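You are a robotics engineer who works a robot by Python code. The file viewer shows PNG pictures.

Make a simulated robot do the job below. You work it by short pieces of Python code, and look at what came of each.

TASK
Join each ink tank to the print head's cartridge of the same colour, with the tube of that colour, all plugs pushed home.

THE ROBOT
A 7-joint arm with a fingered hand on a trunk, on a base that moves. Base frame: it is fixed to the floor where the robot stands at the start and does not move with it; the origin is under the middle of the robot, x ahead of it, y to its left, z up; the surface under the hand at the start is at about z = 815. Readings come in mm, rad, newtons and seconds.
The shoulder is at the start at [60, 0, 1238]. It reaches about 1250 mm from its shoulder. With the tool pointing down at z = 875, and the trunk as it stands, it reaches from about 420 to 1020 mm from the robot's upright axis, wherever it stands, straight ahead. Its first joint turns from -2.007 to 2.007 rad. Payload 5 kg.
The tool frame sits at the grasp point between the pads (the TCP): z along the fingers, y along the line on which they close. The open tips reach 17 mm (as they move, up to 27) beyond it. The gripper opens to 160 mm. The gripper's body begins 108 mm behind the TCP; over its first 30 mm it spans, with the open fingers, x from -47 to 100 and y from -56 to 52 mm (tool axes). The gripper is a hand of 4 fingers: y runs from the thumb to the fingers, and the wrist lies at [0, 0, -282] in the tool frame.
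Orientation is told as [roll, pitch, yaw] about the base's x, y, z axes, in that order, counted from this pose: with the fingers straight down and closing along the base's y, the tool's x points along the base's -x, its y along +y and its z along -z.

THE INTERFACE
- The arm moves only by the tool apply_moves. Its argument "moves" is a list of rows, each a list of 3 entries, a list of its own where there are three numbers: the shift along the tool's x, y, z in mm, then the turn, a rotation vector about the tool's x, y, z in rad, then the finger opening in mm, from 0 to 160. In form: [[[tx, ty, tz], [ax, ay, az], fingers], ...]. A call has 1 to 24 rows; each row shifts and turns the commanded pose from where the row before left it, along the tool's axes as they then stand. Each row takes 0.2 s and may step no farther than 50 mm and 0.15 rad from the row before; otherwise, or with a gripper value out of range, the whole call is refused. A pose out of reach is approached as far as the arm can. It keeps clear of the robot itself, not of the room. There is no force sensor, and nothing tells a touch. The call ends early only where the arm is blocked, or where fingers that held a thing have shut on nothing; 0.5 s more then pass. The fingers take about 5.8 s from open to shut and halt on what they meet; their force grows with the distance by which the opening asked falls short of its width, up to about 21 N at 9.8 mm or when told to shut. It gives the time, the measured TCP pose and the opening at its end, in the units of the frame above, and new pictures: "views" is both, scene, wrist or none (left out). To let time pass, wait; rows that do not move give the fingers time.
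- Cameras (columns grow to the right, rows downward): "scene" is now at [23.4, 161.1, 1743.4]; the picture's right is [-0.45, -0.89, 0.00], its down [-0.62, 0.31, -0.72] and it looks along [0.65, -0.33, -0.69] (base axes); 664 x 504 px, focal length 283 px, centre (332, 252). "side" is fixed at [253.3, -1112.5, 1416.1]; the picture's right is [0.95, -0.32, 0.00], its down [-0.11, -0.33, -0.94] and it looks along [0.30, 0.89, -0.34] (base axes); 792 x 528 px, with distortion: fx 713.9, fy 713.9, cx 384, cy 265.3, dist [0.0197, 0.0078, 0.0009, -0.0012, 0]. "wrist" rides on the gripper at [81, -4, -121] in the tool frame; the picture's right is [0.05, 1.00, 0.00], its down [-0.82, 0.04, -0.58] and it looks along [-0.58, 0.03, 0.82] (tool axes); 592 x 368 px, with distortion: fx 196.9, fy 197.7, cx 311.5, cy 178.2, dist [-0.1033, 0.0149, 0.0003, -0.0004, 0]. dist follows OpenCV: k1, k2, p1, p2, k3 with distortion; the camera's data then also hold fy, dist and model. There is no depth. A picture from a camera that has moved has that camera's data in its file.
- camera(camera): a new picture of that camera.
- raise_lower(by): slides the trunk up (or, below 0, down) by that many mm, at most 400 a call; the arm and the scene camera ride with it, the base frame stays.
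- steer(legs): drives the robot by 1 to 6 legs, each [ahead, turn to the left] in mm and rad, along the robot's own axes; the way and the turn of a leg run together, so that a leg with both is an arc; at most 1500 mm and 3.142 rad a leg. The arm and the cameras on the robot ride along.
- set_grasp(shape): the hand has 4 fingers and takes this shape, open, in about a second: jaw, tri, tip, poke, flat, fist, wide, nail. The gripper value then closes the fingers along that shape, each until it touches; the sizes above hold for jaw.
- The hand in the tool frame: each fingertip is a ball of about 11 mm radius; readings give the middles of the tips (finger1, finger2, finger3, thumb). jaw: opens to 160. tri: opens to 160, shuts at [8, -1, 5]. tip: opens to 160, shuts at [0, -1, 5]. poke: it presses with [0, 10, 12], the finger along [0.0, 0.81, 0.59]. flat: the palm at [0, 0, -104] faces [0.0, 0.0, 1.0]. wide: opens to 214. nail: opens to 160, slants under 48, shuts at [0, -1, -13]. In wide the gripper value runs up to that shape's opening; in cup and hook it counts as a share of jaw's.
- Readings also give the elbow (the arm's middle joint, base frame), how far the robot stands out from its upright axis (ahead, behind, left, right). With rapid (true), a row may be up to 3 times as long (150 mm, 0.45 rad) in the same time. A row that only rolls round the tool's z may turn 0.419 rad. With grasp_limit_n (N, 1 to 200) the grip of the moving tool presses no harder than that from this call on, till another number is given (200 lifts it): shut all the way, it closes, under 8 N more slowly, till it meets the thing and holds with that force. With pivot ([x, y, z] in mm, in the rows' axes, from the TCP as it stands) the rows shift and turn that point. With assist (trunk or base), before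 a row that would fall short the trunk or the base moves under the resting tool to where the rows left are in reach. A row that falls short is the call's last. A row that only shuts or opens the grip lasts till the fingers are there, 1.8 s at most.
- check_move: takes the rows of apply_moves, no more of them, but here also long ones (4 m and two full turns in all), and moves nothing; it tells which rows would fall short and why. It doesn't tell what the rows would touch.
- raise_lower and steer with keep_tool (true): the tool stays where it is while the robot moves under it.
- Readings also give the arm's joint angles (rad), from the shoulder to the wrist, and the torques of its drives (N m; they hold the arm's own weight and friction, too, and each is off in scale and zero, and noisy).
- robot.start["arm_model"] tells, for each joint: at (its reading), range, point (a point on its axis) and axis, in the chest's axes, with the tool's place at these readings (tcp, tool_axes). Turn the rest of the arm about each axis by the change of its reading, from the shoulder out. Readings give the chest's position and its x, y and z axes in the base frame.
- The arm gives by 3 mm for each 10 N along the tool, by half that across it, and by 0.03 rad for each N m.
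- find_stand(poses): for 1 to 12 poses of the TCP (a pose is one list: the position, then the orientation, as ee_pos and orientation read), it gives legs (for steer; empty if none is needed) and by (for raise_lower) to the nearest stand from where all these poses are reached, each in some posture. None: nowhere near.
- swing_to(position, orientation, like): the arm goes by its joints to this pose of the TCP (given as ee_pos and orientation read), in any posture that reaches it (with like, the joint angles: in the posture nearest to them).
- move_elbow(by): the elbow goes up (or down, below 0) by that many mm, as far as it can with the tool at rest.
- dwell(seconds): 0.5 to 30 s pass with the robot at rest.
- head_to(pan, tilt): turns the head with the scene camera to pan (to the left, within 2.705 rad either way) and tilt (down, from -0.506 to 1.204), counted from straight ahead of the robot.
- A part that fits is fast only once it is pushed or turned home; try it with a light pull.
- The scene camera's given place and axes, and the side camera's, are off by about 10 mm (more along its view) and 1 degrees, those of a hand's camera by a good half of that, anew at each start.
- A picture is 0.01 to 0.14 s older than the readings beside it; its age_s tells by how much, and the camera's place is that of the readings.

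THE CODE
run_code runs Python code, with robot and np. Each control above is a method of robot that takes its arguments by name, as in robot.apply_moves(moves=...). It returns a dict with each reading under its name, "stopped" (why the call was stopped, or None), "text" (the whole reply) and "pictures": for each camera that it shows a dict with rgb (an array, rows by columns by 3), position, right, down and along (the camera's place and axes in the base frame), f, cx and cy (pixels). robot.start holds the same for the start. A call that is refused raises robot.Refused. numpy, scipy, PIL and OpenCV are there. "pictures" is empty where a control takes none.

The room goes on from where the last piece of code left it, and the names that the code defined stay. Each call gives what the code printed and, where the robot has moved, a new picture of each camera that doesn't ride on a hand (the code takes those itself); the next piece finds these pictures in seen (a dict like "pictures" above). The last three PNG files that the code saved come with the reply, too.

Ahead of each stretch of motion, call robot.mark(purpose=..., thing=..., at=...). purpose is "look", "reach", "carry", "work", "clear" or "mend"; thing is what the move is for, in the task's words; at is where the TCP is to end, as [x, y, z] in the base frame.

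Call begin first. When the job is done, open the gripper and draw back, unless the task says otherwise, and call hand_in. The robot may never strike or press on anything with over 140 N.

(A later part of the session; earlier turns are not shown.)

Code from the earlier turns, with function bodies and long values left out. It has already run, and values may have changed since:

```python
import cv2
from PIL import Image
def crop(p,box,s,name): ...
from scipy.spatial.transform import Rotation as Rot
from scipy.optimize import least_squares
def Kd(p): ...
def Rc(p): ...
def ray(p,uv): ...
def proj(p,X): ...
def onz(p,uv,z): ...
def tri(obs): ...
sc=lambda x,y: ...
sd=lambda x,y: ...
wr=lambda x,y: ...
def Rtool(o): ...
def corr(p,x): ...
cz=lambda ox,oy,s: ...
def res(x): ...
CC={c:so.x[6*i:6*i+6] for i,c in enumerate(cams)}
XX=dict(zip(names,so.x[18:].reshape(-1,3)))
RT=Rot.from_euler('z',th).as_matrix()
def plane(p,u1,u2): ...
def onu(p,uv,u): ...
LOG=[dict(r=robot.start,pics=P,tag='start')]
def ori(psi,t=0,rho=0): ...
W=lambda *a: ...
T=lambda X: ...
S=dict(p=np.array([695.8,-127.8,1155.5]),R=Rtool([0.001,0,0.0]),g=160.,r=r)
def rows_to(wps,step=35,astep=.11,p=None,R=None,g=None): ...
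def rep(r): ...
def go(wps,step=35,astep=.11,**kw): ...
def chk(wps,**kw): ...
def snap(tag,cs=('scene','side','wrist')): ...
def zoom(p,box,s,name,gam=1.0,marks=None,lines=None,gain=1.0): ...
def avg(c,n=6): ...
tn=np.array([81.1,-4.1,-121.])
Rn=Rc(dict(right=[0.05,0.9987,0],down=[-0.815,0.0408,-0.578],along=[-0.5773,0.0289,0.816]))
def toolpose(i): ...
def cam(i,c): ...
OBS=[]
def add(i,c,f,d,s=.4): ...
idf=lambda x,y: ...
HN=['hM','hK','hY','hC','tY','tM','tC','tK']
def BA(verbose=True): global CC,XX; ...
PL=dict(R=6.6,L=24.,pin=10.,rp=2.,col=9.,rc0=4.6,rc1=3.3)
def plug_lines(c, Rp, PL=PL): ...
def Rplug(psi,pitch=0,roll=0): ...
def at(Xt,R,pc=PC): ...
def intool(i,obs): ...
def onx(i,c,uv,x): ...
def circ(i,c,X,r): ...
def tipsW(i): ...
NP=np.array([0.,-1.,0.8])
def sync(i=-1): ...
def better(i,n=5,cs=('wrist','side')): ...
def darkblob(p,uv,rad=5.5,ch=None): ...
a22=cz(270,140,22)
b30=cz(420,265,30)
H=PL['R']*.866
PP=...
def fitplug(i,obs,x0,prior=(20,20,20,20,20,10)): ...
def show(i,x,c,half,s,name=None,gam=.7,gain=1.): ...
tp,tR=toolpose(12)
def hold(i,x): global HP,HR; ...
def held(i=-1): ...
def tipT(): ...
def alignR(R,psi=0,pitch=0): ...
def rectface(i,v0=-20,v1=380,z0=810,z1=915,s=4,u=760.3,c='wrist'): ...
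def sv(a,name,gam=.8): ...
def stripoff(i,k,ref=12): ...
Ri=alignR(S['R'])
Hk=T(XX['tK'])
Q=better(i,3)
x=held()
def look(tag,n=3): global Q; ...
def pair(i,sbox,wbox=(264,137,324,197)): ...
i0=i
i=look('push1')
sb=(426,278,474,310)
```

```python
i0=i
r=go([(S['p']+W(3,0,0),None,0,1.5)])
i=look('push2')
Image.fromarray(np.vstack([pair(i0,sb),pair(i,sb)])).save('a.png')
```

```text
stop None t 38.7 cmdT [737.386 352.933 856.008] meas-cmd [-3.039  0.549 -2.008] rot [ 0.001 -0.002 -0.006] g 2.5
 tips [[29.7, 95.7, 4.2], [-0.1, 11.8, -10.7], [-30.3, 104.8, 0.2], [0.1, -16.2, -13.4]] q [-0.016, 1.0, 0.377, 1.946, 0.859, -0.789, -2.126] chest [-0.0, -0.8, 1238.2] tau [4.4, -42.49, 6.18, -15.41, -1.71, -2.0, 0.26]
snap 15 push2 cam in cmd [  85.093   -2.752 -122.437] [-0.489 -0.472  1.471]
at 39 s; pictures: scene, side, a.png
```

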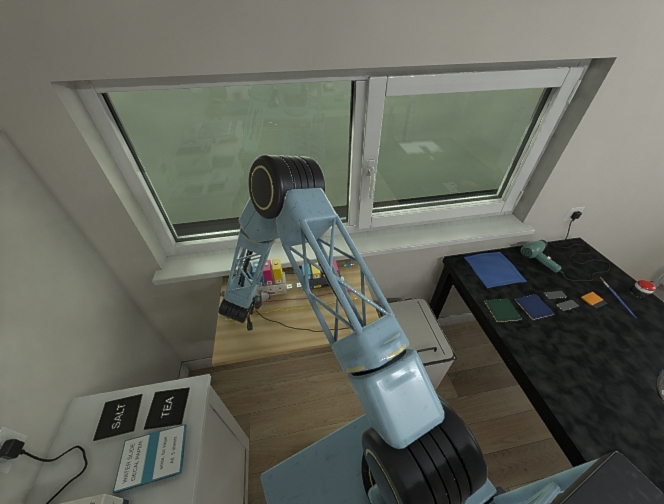

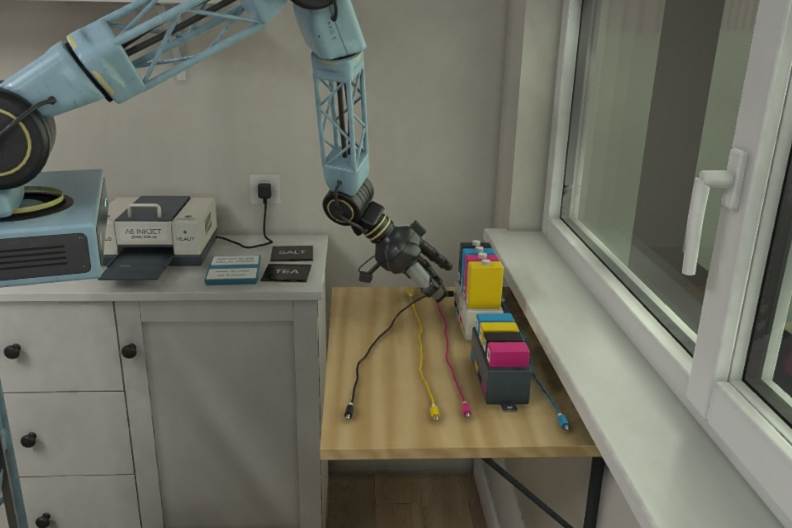

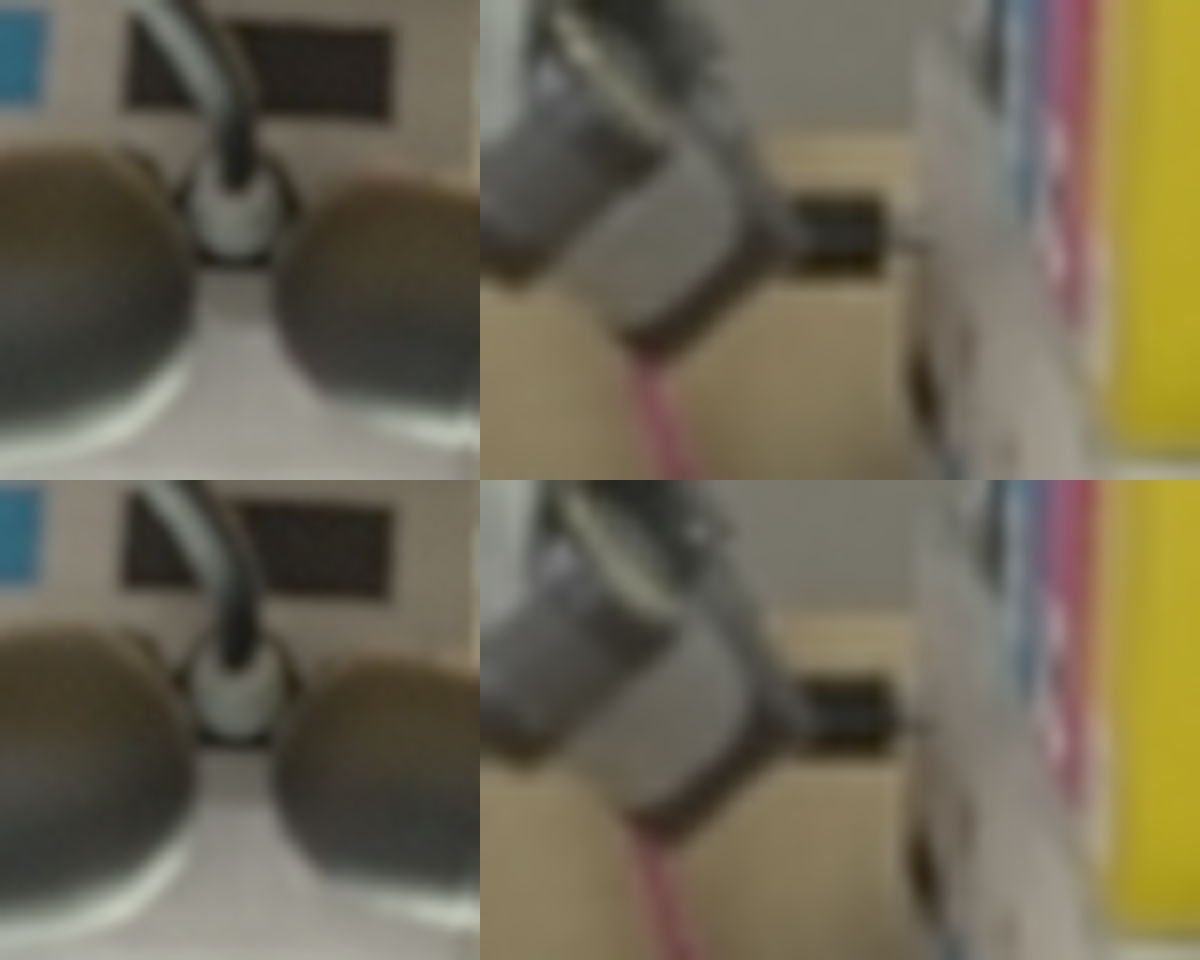

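```python
from scipy.ndimage import gaussian_filter1d, map_coordinates
UF=760.3;ZH=855.7
HV=dict(hM=7.4,hK=45.4,hY=83.4,hC=121.4,tY=236.5,tM=274.5,tC=312.5,tK=350.5)
FE={}
for k,v in HV.items():
    FE['s'+k]=(np.array([UF-.2,v,831.7]),14.3,5.7);FE['l'+k]=(np.array([UF+3.,v,891.5]),9.5,9.5)
def samp(p,Xt):
    uv=proj(p,Xt.reshape(-1,3)@RT.T).reshape(*Xt.shape[:-1],2).astype(np.float32)
    if uv[...,0].min()<1 or uv[...,1].min()<1 or uv[...,0].max()>p['rgb'].shape[1]-2 or uv[...,1].max()>p['rgb'].shape[0]-2: return None
    return cv2.remap(p['rgb'].astype(np.float32),uv[...,0],uv[...,1],cv2.INTER_CUBIC)
def findrect(p,c,hw,hh,rng=3.6):
    c=c.copy();t=np.arange(-rng,rng+.01,.1);out=[];q=[]
    for ax,h,h2 in [(1,hw,hh),(2,hh,hw)]:
        e=[]
        for sg in (-1,1):
            l=np.linspace(-h2*.55,h2*.55,15);X=np.zeros((15,len(t),3))+c;X[...,ax]+=sg*h+t[None];X[...,3-ax]+=l[:,None]
            A=samp(p,X)
            if A is None: return None
            G=np.linalg.norm(gaussian_filter1d(A,5,axis=1,order=1),axis=2)
            ts=t[G.argmax(1)];m=np.median(ts);ok=np.abs(ts-m)<.45
            if ok.sum()<10 or abs(m)>rng-.4: return None
            e.append(sg*h+ts[ok].mean())
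        out.append(((e[0]+e[1])/2,(e[1]-e[0])/2))
    if abs(out[0][1]-hw)>1.3 or abs(out[1][1]-hh)>1.3: return None
    c[1]+=out[0][0];c[2]+=out[1][0];return c,out[0][1],out[1][1]
def feats(p,rng=3.6):
    F={}
    for k,(c,hw,hh) in FE.items():
        if (W(c)-p['position'])@p['along']<20: continue
        f=findrect(p,c,hw,hh,rng)
        if f: F[k]=(proj(p,W(f[0])),f)
    return F
for j in (12,13,14,15):
    print(j)
    for k,f in feats(cam(j,'wrist'),4.5).items(): print('  ',k,f[1][0]-FE[k][0],round(f[1][1],1),round(f[1][2],1))
```

```text
12
   shK [0.    0.88  0.187] 14.7 5.9
   lhK [0.    1.523 1.273] 9.5 9.5
   shY [0.    0.433 0.123] 15.4 6.4
   shC [0.    0.077 0.137] 15.2 6.3
   stY [0.    0.27  0.327] 14.6 5.5
   stM [0.    0.237 0.3  ] 14.6 5.6
   stK [0.    0.287 0.35 ] 14.4 5.5
13
   shY [ 0.    -3.09  -2.427] 14.9 6.3
   shC [ 0.    -2.957 -2.293] 15.0 6.3
   lhC [ 0.    -2.762 -0.862] 9.4 9.3
   stY [ 0.    -1.907 -2.013] 14.7 5.7
   ltC [ 0.    -1.53  -0.268] 9.3 9.4
   stK [ 0.    -1.3   -1.766] 14.7 5.6
   ltK [ 0.    -1.403 -0.113] 9.4 9.5
14
   shY [ 0.     0.19  -1.303] 15.2 6.3
   shC [ 0.    -0.083 -1.28 ] 15.1 6.2
   lhC [ 0.     0.365 -0.296] 9.3 9.2
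   stY [ 0.     0.133 -0.87 ] 14.7 5.6
   stM [ 0.     0.06  -0.797] 14.7 5.6
   stC [ 0.    -0.087 -0.62 ] 14.7 5.7
   stK [ 0.    -0.053 -0.553] 14.6 5.6
   ltK [ 0.    -0.31   0.615] 9.3 9.5
15
   shC [ 0.    -0.65  -1.447] 15.2 6.2
   lhC [ 0.    -0.027 -0.156] 9.2 9.3
   stY [ 0.     0.057 -1.277] 14.8 5.7
   stM [ 0.     0.147 -1.31 ] 14.7 5.6
   stC [ 0.     0.2   -1.248] 14.8 5.7
   stK [ 0.     0.407 -1.205] 14.7 5.7
   ltK [0.    0.26  0.287] 9.4 9.4
at 39 s; pictures: none, as the robot has not moved
```

```python
for k,v in HV.items():
    FE['s'+k]=(np.array([UF-.2,v+.15,832.0]),15.1 if k[0]=='h' else 14.7,6.25 if k[0]=='h' else 5.6);FE['l'+k]=(np.array([UF+3.,v+.1,893.2]),9.4,9.4)
def pnp(i,verbose=False):
    p0=corr(LOG[i]['pics']['wrist'],CC['wrist']);p=p0
    for rng in (5,2.5):
        F=feats(p,rng);Xs=np.array([W(FE[k][0]) for k in F]);U=np.array([F[k][0] for k in F])
        so=least_squares(lambda x:np.r_[((proj(corr(p0,x),Xs)-U)/.15).ravel(),x[:3]/1.5,x[3:]/.005],np.zeros(6),x_scale='jac',loss='soft_l1',f_scale=2)
        p=corr(p0,so.x)
    LOG[i]['pnp']=so.x
    print('pnp',i,len(F),'rms px',(so.fun[:-6].std()*.15).round(2),'cam',T(p['position']),so.x)
    if verbose: print(dict(zip(F,(so.fun[:-6].reshape(-1,2)*.15).round(2).tolist())))
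def cam(i,c):
    p=corr(LOG[i]['pics'][c],CC[c])
    return corr(p,LOG[i]['pnp']) if c=='wrist' and 'pnp' in LOG[i] else p
def toolpose(i):
    p=cam(i,'wrist');x=CC['wrist'];Rm=Rn@Rot.from_rotvec(x[3:]).as_matrix();tm=tn+Rn@x[:3]
    R=Rc(p)@Rm.T;return np.array(p['position'])-R@tm,R
for j in (12,13,14,15):
    pnp(j,True);tp,tR=toolpose(j);print('  tool',T(tp),'cmd',T(LOG[j]['p']),Rot.from_matrix(tR@LOG[j]['R'].T).as_rotvec()@RT,'held',held(j))
x=held(15);p=cam(15,'wrist')
xi=[742,350.5,855.7,0,0,0]
Image.fromarray(np.hstack([show(15,xi,'wrist',16,22,gain=1.6),show(15,xi,'side',16,22)])).save('a.png')
```

```text
pnp 12 9 rms px 0.11 cam [563.215 358.933 918.208] [ 0.613 -1.631  0.07  -0.007 -0.003 -0.002]
{'shK': [-0.0, -0.14], 'lhK': [-0.16, 0.06], 'shY': [0.15, -0.04], 'lhY': [-0.07, 0.13], 'shC': [0.28, -0.03], 'lhC': [0.08, 0.15], 'stY': [-0.05, -0.08], 'stM': [-0.05, -0.05], 'stK': [-0.06, 0.0]}
  tool [699.645 352.741 885.855] cmd [699.434 352.    886.566] [-0.003 -0.     0.003] held [709.459 350.132 885.706  -0.909   1.031   0.259]
pnp 13 10 rms px 0.12 cam [590.067 357.832 888.91 ] [ 1.105  0.408  0.223 -0.008  0.002 -0.003]
{'shY': [0.02, -0.13], 'lhY': [-0.16, 0.22], 'shC': [0.24, -0.18], 'lhC': [0.16, 0.25], 'stY': [-0.04, -0.1], 'stM': [-0.01, -0.07], 'stC': [0.05, -0.03], 'ltC': [-0.02, 0.03], 'stK': [-0.04, 0.05], 'ltK': [-0.08, 0.01]}
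  tool [726.318 353.234 855.553] cmd [726.386 352.933 856.008] [-0.003 -0.011 -0.004] held [736.162 350.741 855.332  -0.231   0.608   0.225]
pnp 14 9 rms px 0.11 cam [596.405 357.739 889.78 ] [ 0.301  0.035 -0.799 -0.005  0.    -0.003]
{'shY': [-0.05, -0.12], 'shC': [0.26, -0.02], 'lhC': [-0.05, 0.32], 'stY': [-0.03, -0.06], 'stM': [0.01, -0.02], 'stC': [0.05, -0.04], 'ltC': [0.0, 0.03], 'stK': [-0.08, -0.0], 'ltK': [-0.02, 0.01]}
  tool [732.545 353.103 855.976] cmd [734.386 352.933 856.008] [-0.001 -0.007 -0.005] held [742.385 350.603 855.72   -0.271   0.423   0.317]
pnp 15 8 rms px 0.09 cam [597.581 357.79  889.314] [-0.346  0.199 -0.109 -0.007  0.001 -0.002]
{'shC': [0.15, -0.12], 'lhC': [-0.07, 0.22], 'stY': [-0.04, -0.11], 'stM': [-0.03, -0.0], 'stC': [0.05, 0.01], 'ltC': [0.06, -0.03], 'stK': [-0.08, 0.03], 'ltK': [-0.03, 0.03]}
  tool [733.749 353.241 855.613] cmd [737.386 352.933 856.008] [-0.001 -0.008 -0.004] held [743.592 350.749 855.365  -0.231   0.466   0.305]
wrist (np.int64(277), np.int64(151), np.int64(309), np.int64(183)) 22
side (np.int64(431), np.int64(277), np.int64(463), np.int64(309)) 22
at 39 s; pictures: a.png
```

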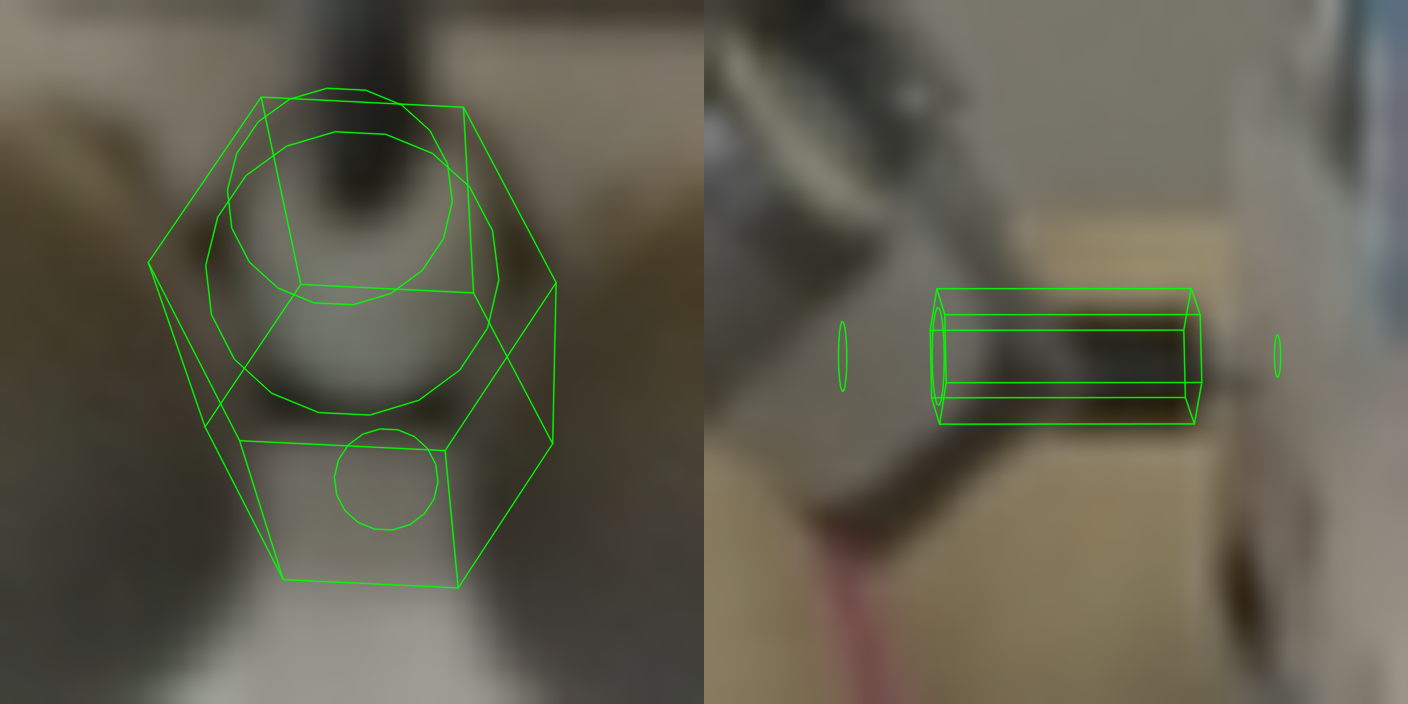

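```python
i0=i
r=go([(S['p']+W(4,0,0),None,0,1.4)])
i=look('push3');pnp(i);print(held(i))
Image.fromarray(np.vstack([pair(i0,sb),pair(i,sb)])).save('a.png')
```

```text
stop None t 39.6 cmdT [741.386 352.933 856.008] meas-cmd [-3.303  0.587 -0.008] rot [ 0.001  0.001 -0.005] g 2.9
 tips [[29.7, 95.7, 4.2], [-0.1, 11.8, -10.7], [-30.3, 104.8, 0.2], [0.3, -15.7, -14.4]] q [-0.016, 1.0, 0.374, 1.936, 0.862, -0.78, -2.133] chest [0.1, -0.8, 1238.2] tau [4.52, -41.96, 4.88, -14.29, -1.39, -2.02, 0.19]
snap 16 push3 cam in cmd [  83.883   -3.197 -122.242] [-0.488 -0.47   1.47 ]
pnp 16 7 rms px 0.09 cam [602.047 358.168 889.606] [ 0.491 -0.254 -0.532 -0.007 -0.    -0.001]
[748.021 351.178 855.489  -0.22    0.402   0.344]
at 40 s; pictures: scene, side, a.png
```

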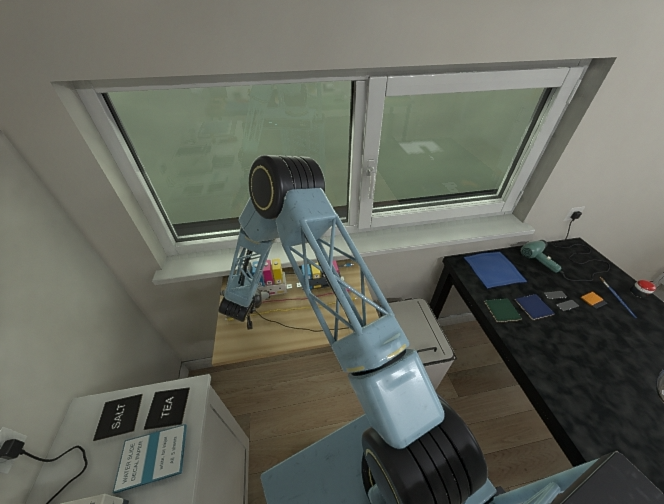

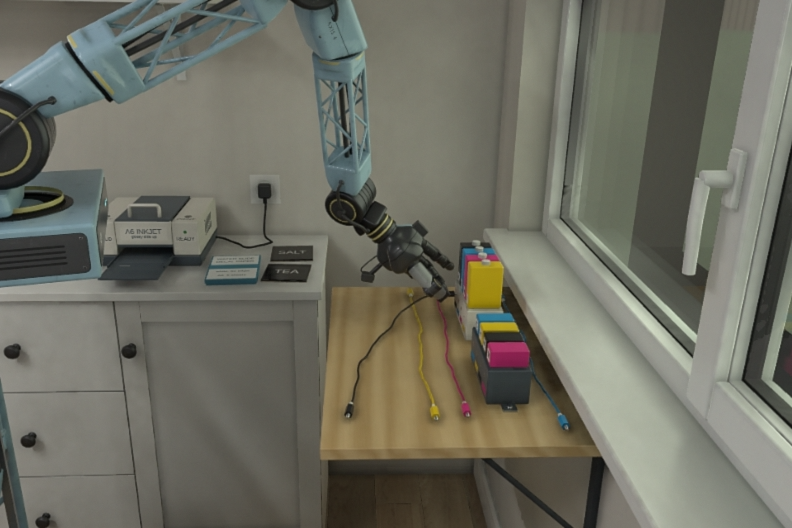

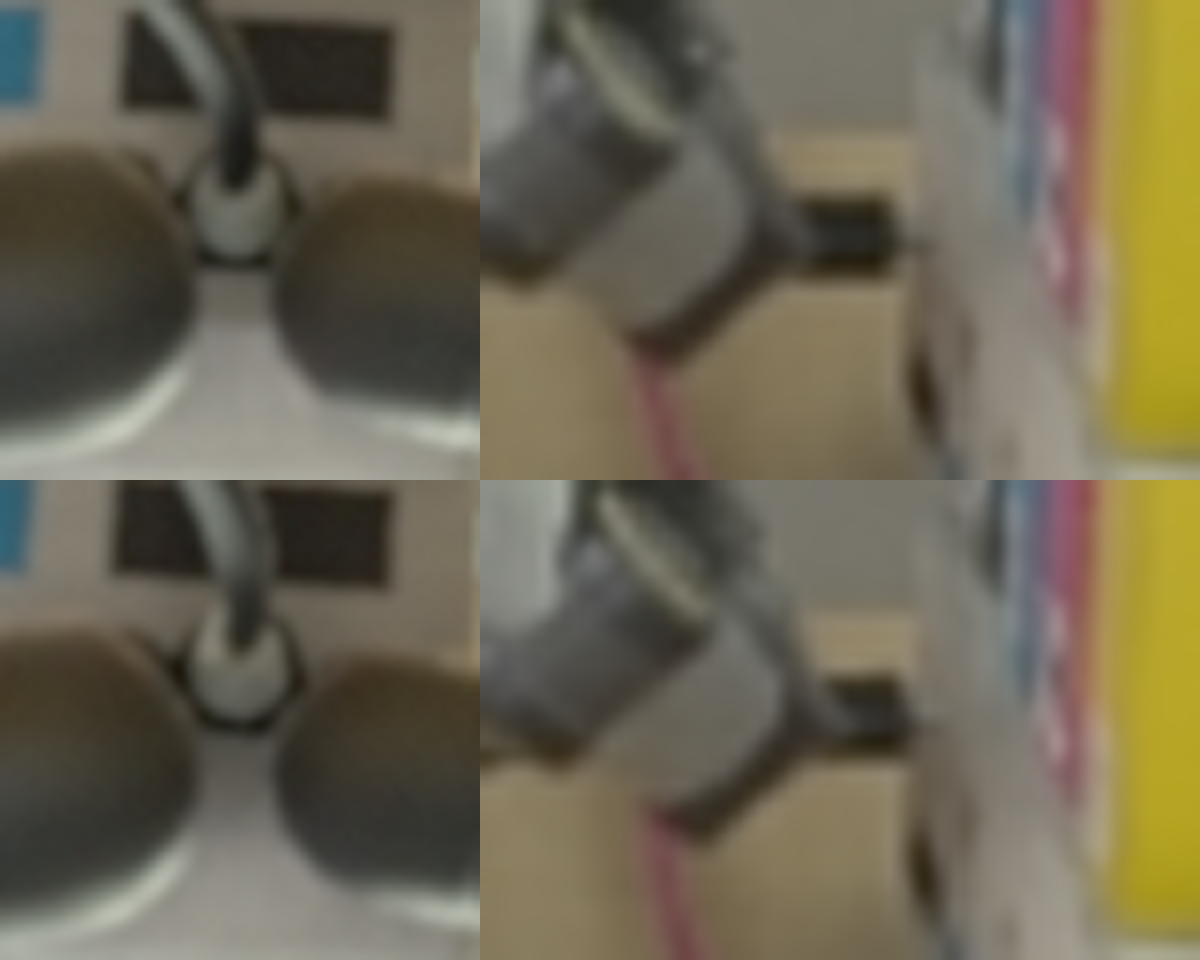

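```python
better(i,8)
xi=[744,350.5,855.3,0,0,0]
A=np.hstack([show(i,xi,'wrist',16,22,gain=1.6),show(i,xi,'side',16,22)])
Image.fromarray(A).save('a.png')
p=cam(i,'side')
Image.fromarray(np.hstack([zoom(LOG[j]['pics']['side'],(444,283,464,305),24,None,.8,marks=proj(p,W(760.3,350.5,855.3))) for j in (12,15,16)])).save('b.png')
```

```text
wrist (np.int64(277), np.int64(149), np.int64(309), np.int64(181)) 22
side (np.int64(432), np.int64(277), np.int64(464), np.int64(309)) 22
at 40 s; pictures: a.png, b.png
```

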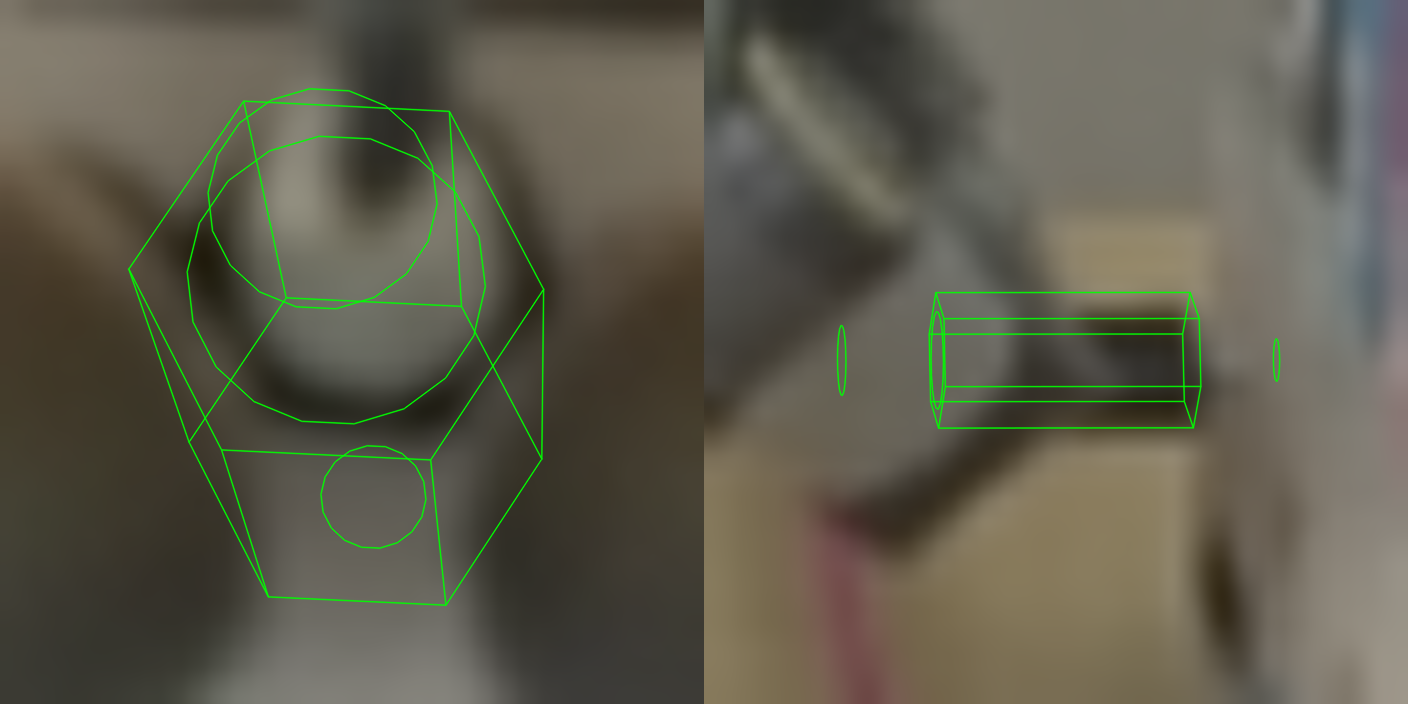

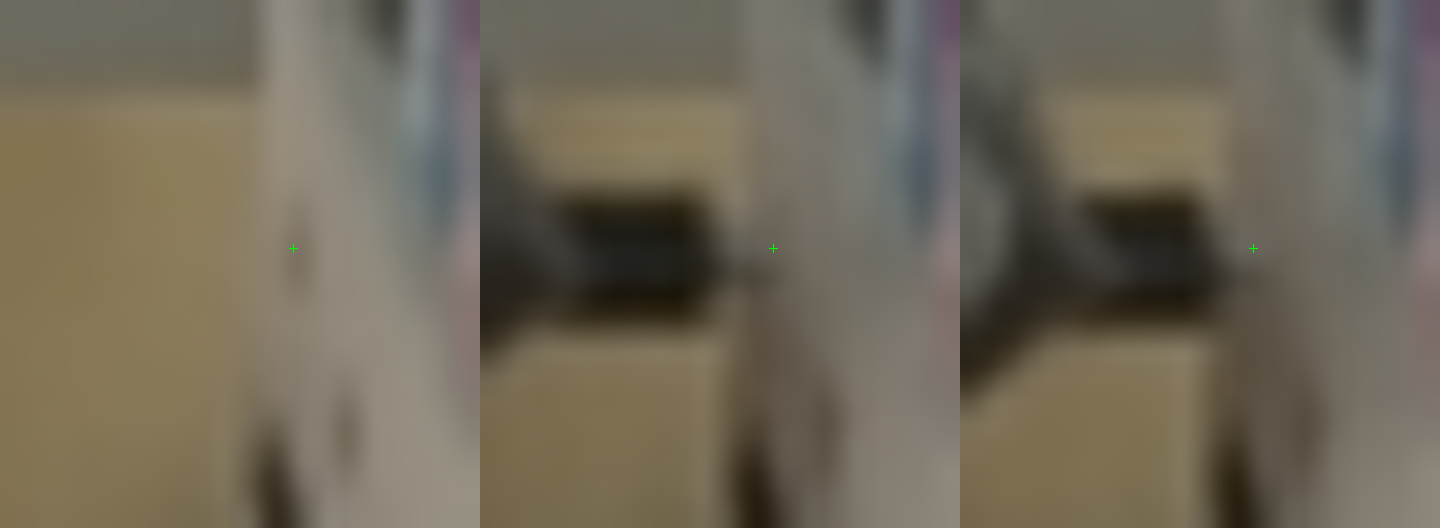

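```python
i0=i
r=go([(S['p']+W(4,-.7,.4),None,0,1.4)])
i=look('push4');pnp(i);print(held(i))
xi=[746,350.5,855.3,0,0,0]
Image.fromarray(np.hstack([show(i,xi,'wrist',16,22,gain=1.6),show(i,xi,'side',16,22)])).save('a.png')
Image.fromarray(np.vstack([pair(i0,sb),pair(i,sb)])).save('b.png')
```

```text
stop None t 40.7 cmdT [745.386 352.233 856.408] meas-cmd [-3.954  1.943 -1.408] rot [ 0.001  0.001 -0.003] g 2.9
 tips [[29.7, 95.7, 4.2], [-0.1, 11.8, -10.7], [-30.3, 104.8, 0.2], [0.3, -15.7, -14.4]] q [-0.014, 1.0, 0.372, 1.93, 0.864, -0.771, -2.14] chest [-0.0, -0.7, 1238.2] tau [6.59, -43.13, 3.99, -16.1, -1.32, -2.47, 0.24]
snap 17 push4 cam in cmd [  84.206   -3.646 -122.552] [-0.487 -0.467  1.47 ]
pnp 17 7 rms px 0.09 cam [605.457 357.571 890.672] [ 1.021  0.423 -0.777 -0.009  0.    -0.   ]
[751.394 350.842 856.342  -0.114   0.318   0.329]
wrist (np.int64(277), np.int64(148), np.int64(309), np.int64(180)) 22
side (np.int64(433), np.int64(277), np.int64(465), np.int64(309)) 22
at 41 s; pictures: scene, side, a.png, b.png
```

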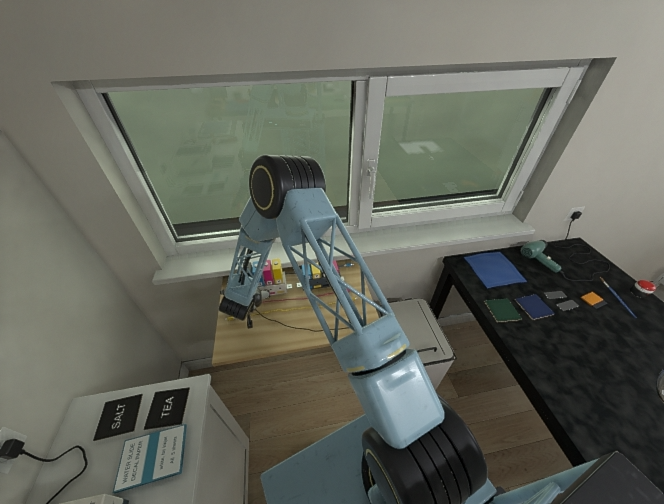

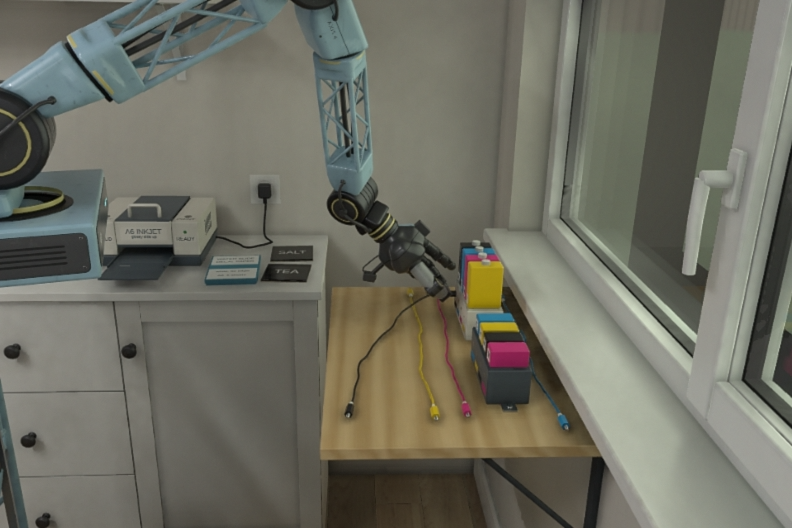

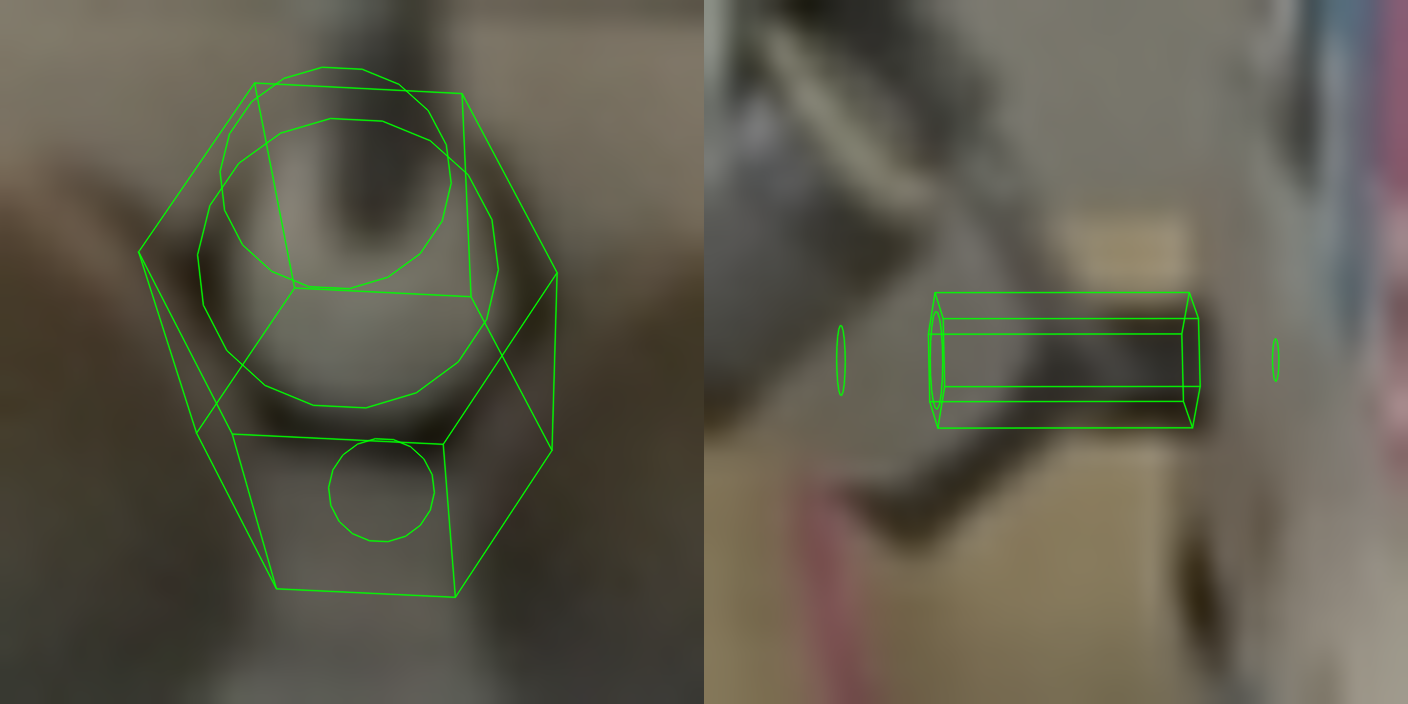

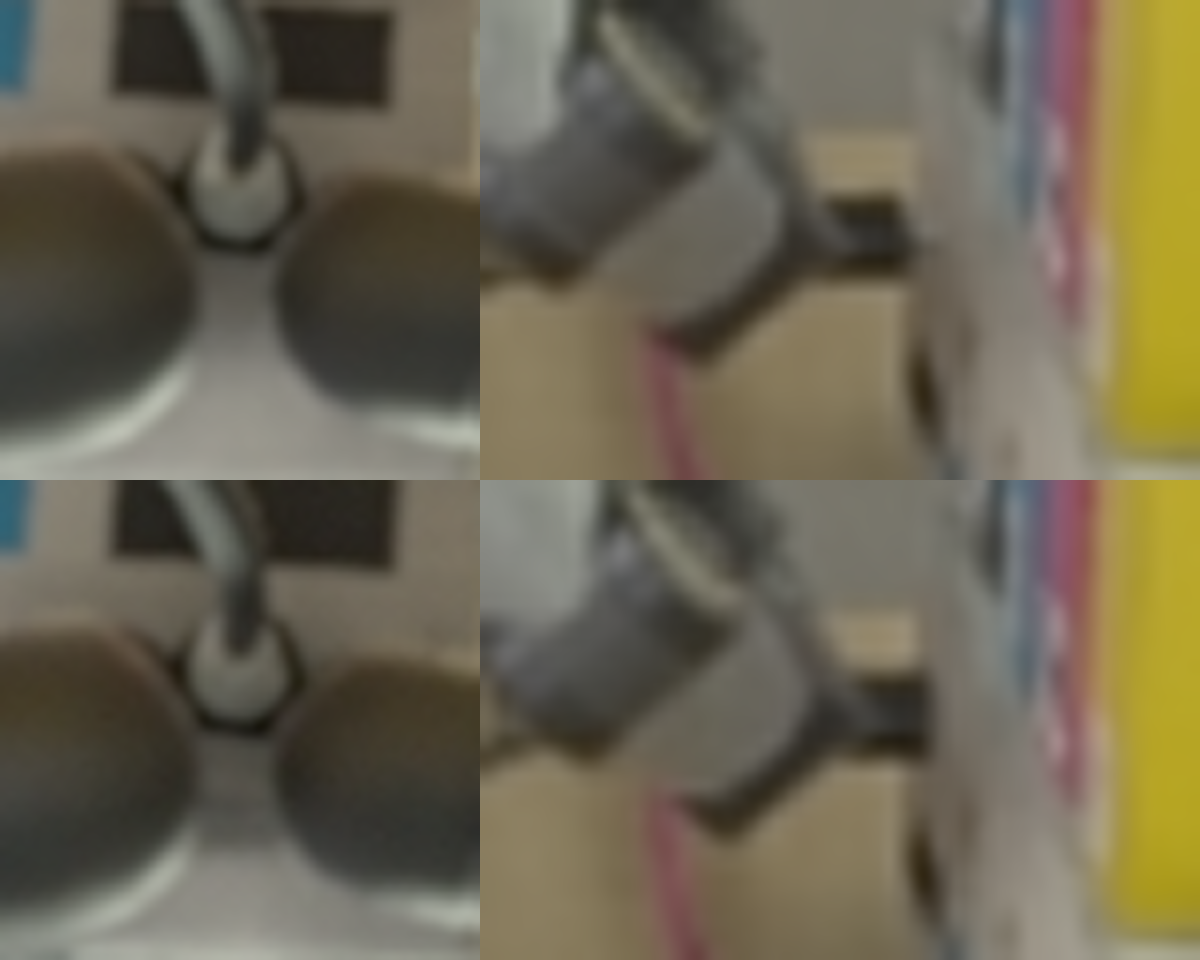

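```python
i0=i
r=go([(S['p']+W(3,0,-.6),None,0,1.5)])
i=look('push5');pnp(i);print(held(i))
xi=[748.3,350.5,855.3,0,0,0]
Image.fromarray(np.hstack([show(i,xi,'wrist',16,22,gain=1.6),show(i,xi,'side',16,22)])).save('a.png')
Image.fromarray(np.vstack([pair(i0,sb),pair(i,sb)])).save('b.png')
```

```text
stop None t 41.5 cmdT [748.386 352.233 855.808] meas-cmd [-5.632  0.971 -0.908] rot [ 0.002  0.003 -0.006] g 3.0
 tips [[29.7, 95.7, 4.2], [-0.1, 11.8, -10.7], [-30.3, 104.8, 0.2], [0.3, -15.7, -14.4]] q [-0.014, 1.0, 0.37, 1.929, 0.864, -0.768, -2.14] chest [-0.9, -0.6, 1238.6] tau [7.21, -43.98, 2.58, -19.39, -1.8, -2.9, 0.23]
snap 18 push5 cam in cmd [  86.049   -3.704 -124.47 ] [-0.487 -0.466  1.47 ]
pnp 18 7 rms px 0.09 cam [605.977 357.572 890.2  ] [ 1.118  0.49  -0.605 -0.009 -0.    -0.001]
[751.895 350.797 855.805  -0.128   0.291   0.315]
wrist (np.int64(277), np.int64(149), np.int64(309), np.int64(181)) 22
side (np.int64(434), np.int64(277), np.int64(466), np.int64(309)) 22
at 42 s; pictures: scene, side, a.png, b.png
```

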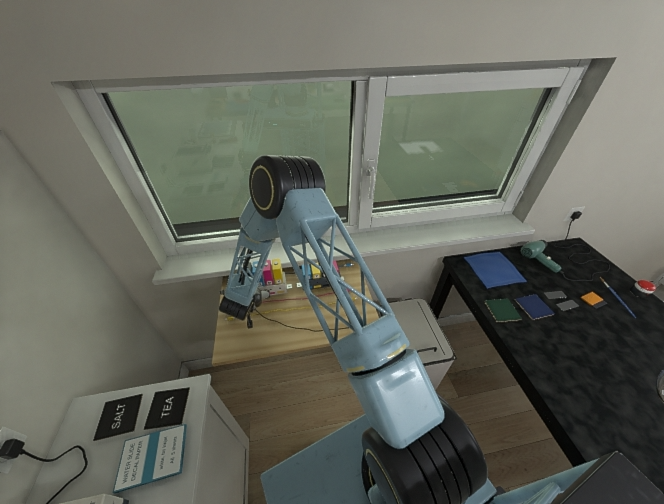

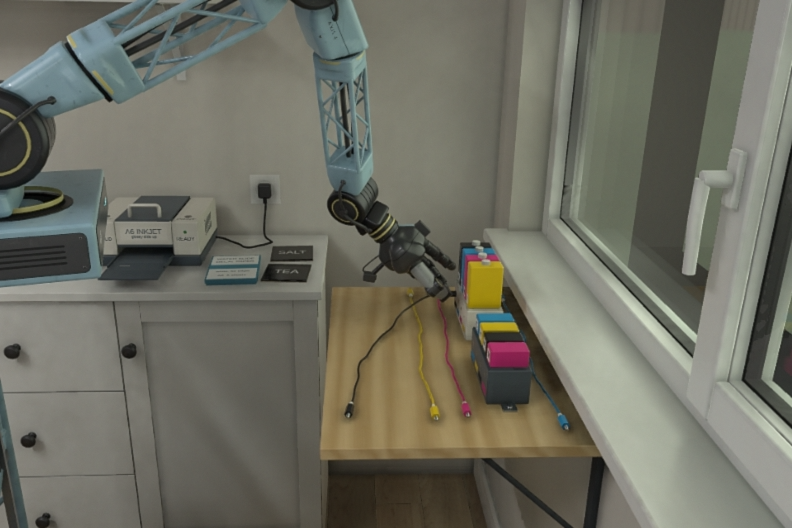

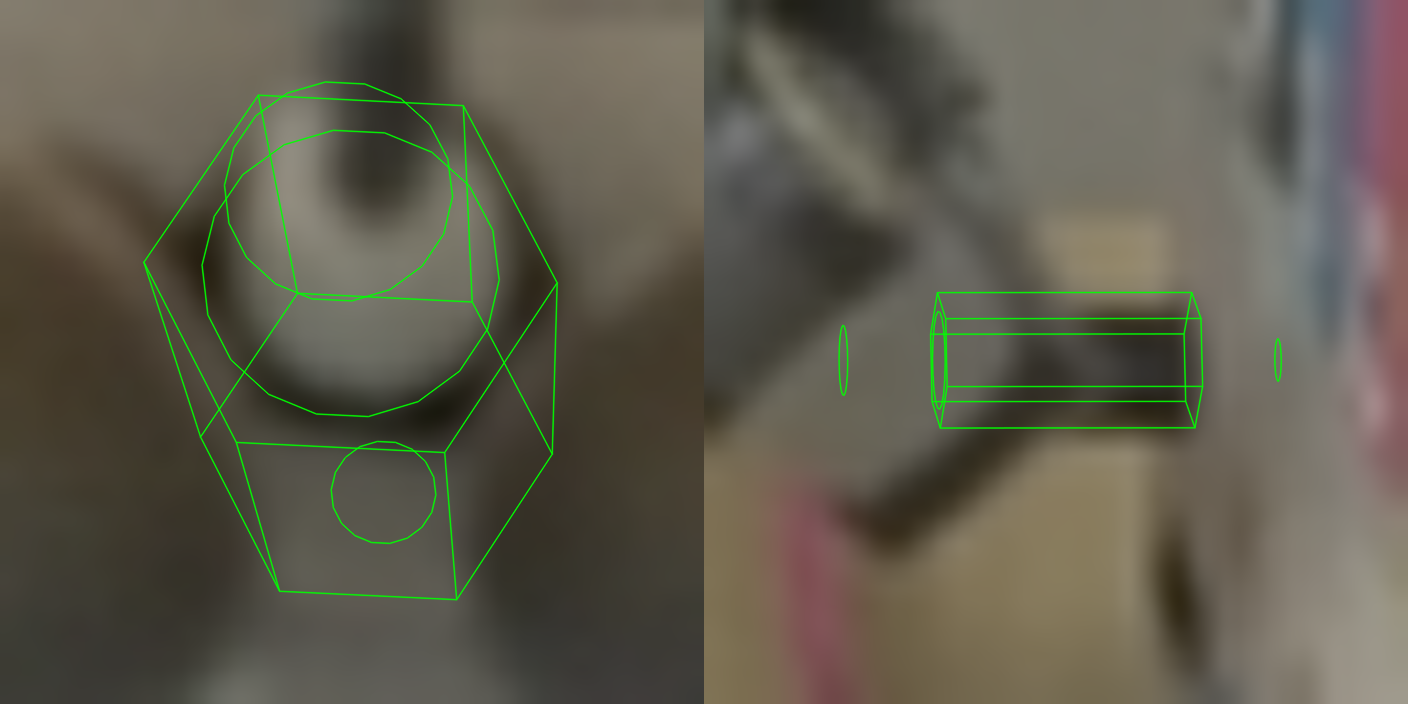

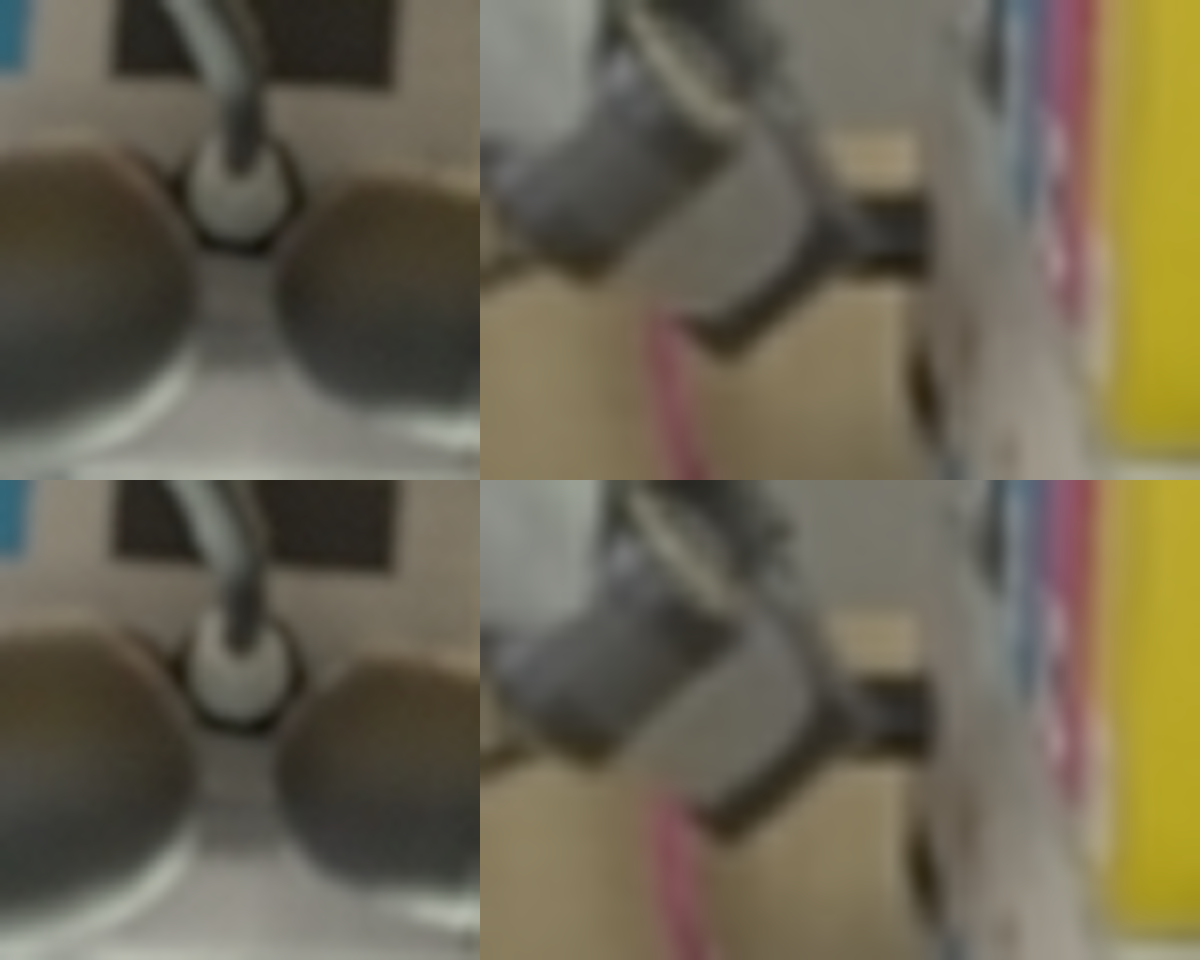

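```python
i0=i
r=go([(S['p']+W(-8.3,0,.3),None,0,3)])
i=look('pull');pnp(i);print(held(i))
Image.fromarray(np.hstack([show(i,xi,'wrist',16,22,gain=1.6),show(i,xi,'side',16,22)])).save('a.png')
Image.fromarray(np.vstack([pair(i0,sb),pair(i,sb)])).save('b.png')
```

```text
stop None t 42.4 cmdT [740.086 352.233 856.108] meas-cmd [ 2.367  0.572 -1.008] rot [ 0.    -0.003 -0.007] g 2.2
 tips [[29.7, 95.7, 4.2], [-0.1, 11.8, -10.7], [-30.3, 104.8, 0.2], [0.8, -16.5, -13.0]] q [-0.016, 1.0, 0.368, 1.934, 0.859, -0.777, -2.131] chest [0.1, 0.2, 1238.1] tau [2.48, -38.17, 5.4, -6.47, -0.01, -0.72, 0.3]
snap 19 pull cam in cmd [  81.603   -3.163 -119.484] [-0.491 -0.473  1.47 ]
pnp 19 7 rms px 0.1 cam [605.357 357.241 889.577] [ 0.097  0.17   0.454 -0.008  0.001 -0.001]
[751.477 350.37  856.065  -0.167   0.638   0.319]
wrist (np.int64(278), np.int64(149), np.int64(310), np.int64(181)) 22
side (np.int64(434), np.int64(277), np.int64(466), np.int64(309)) 22
at 42 s; pictures: scene, side, a.png, b.png
```

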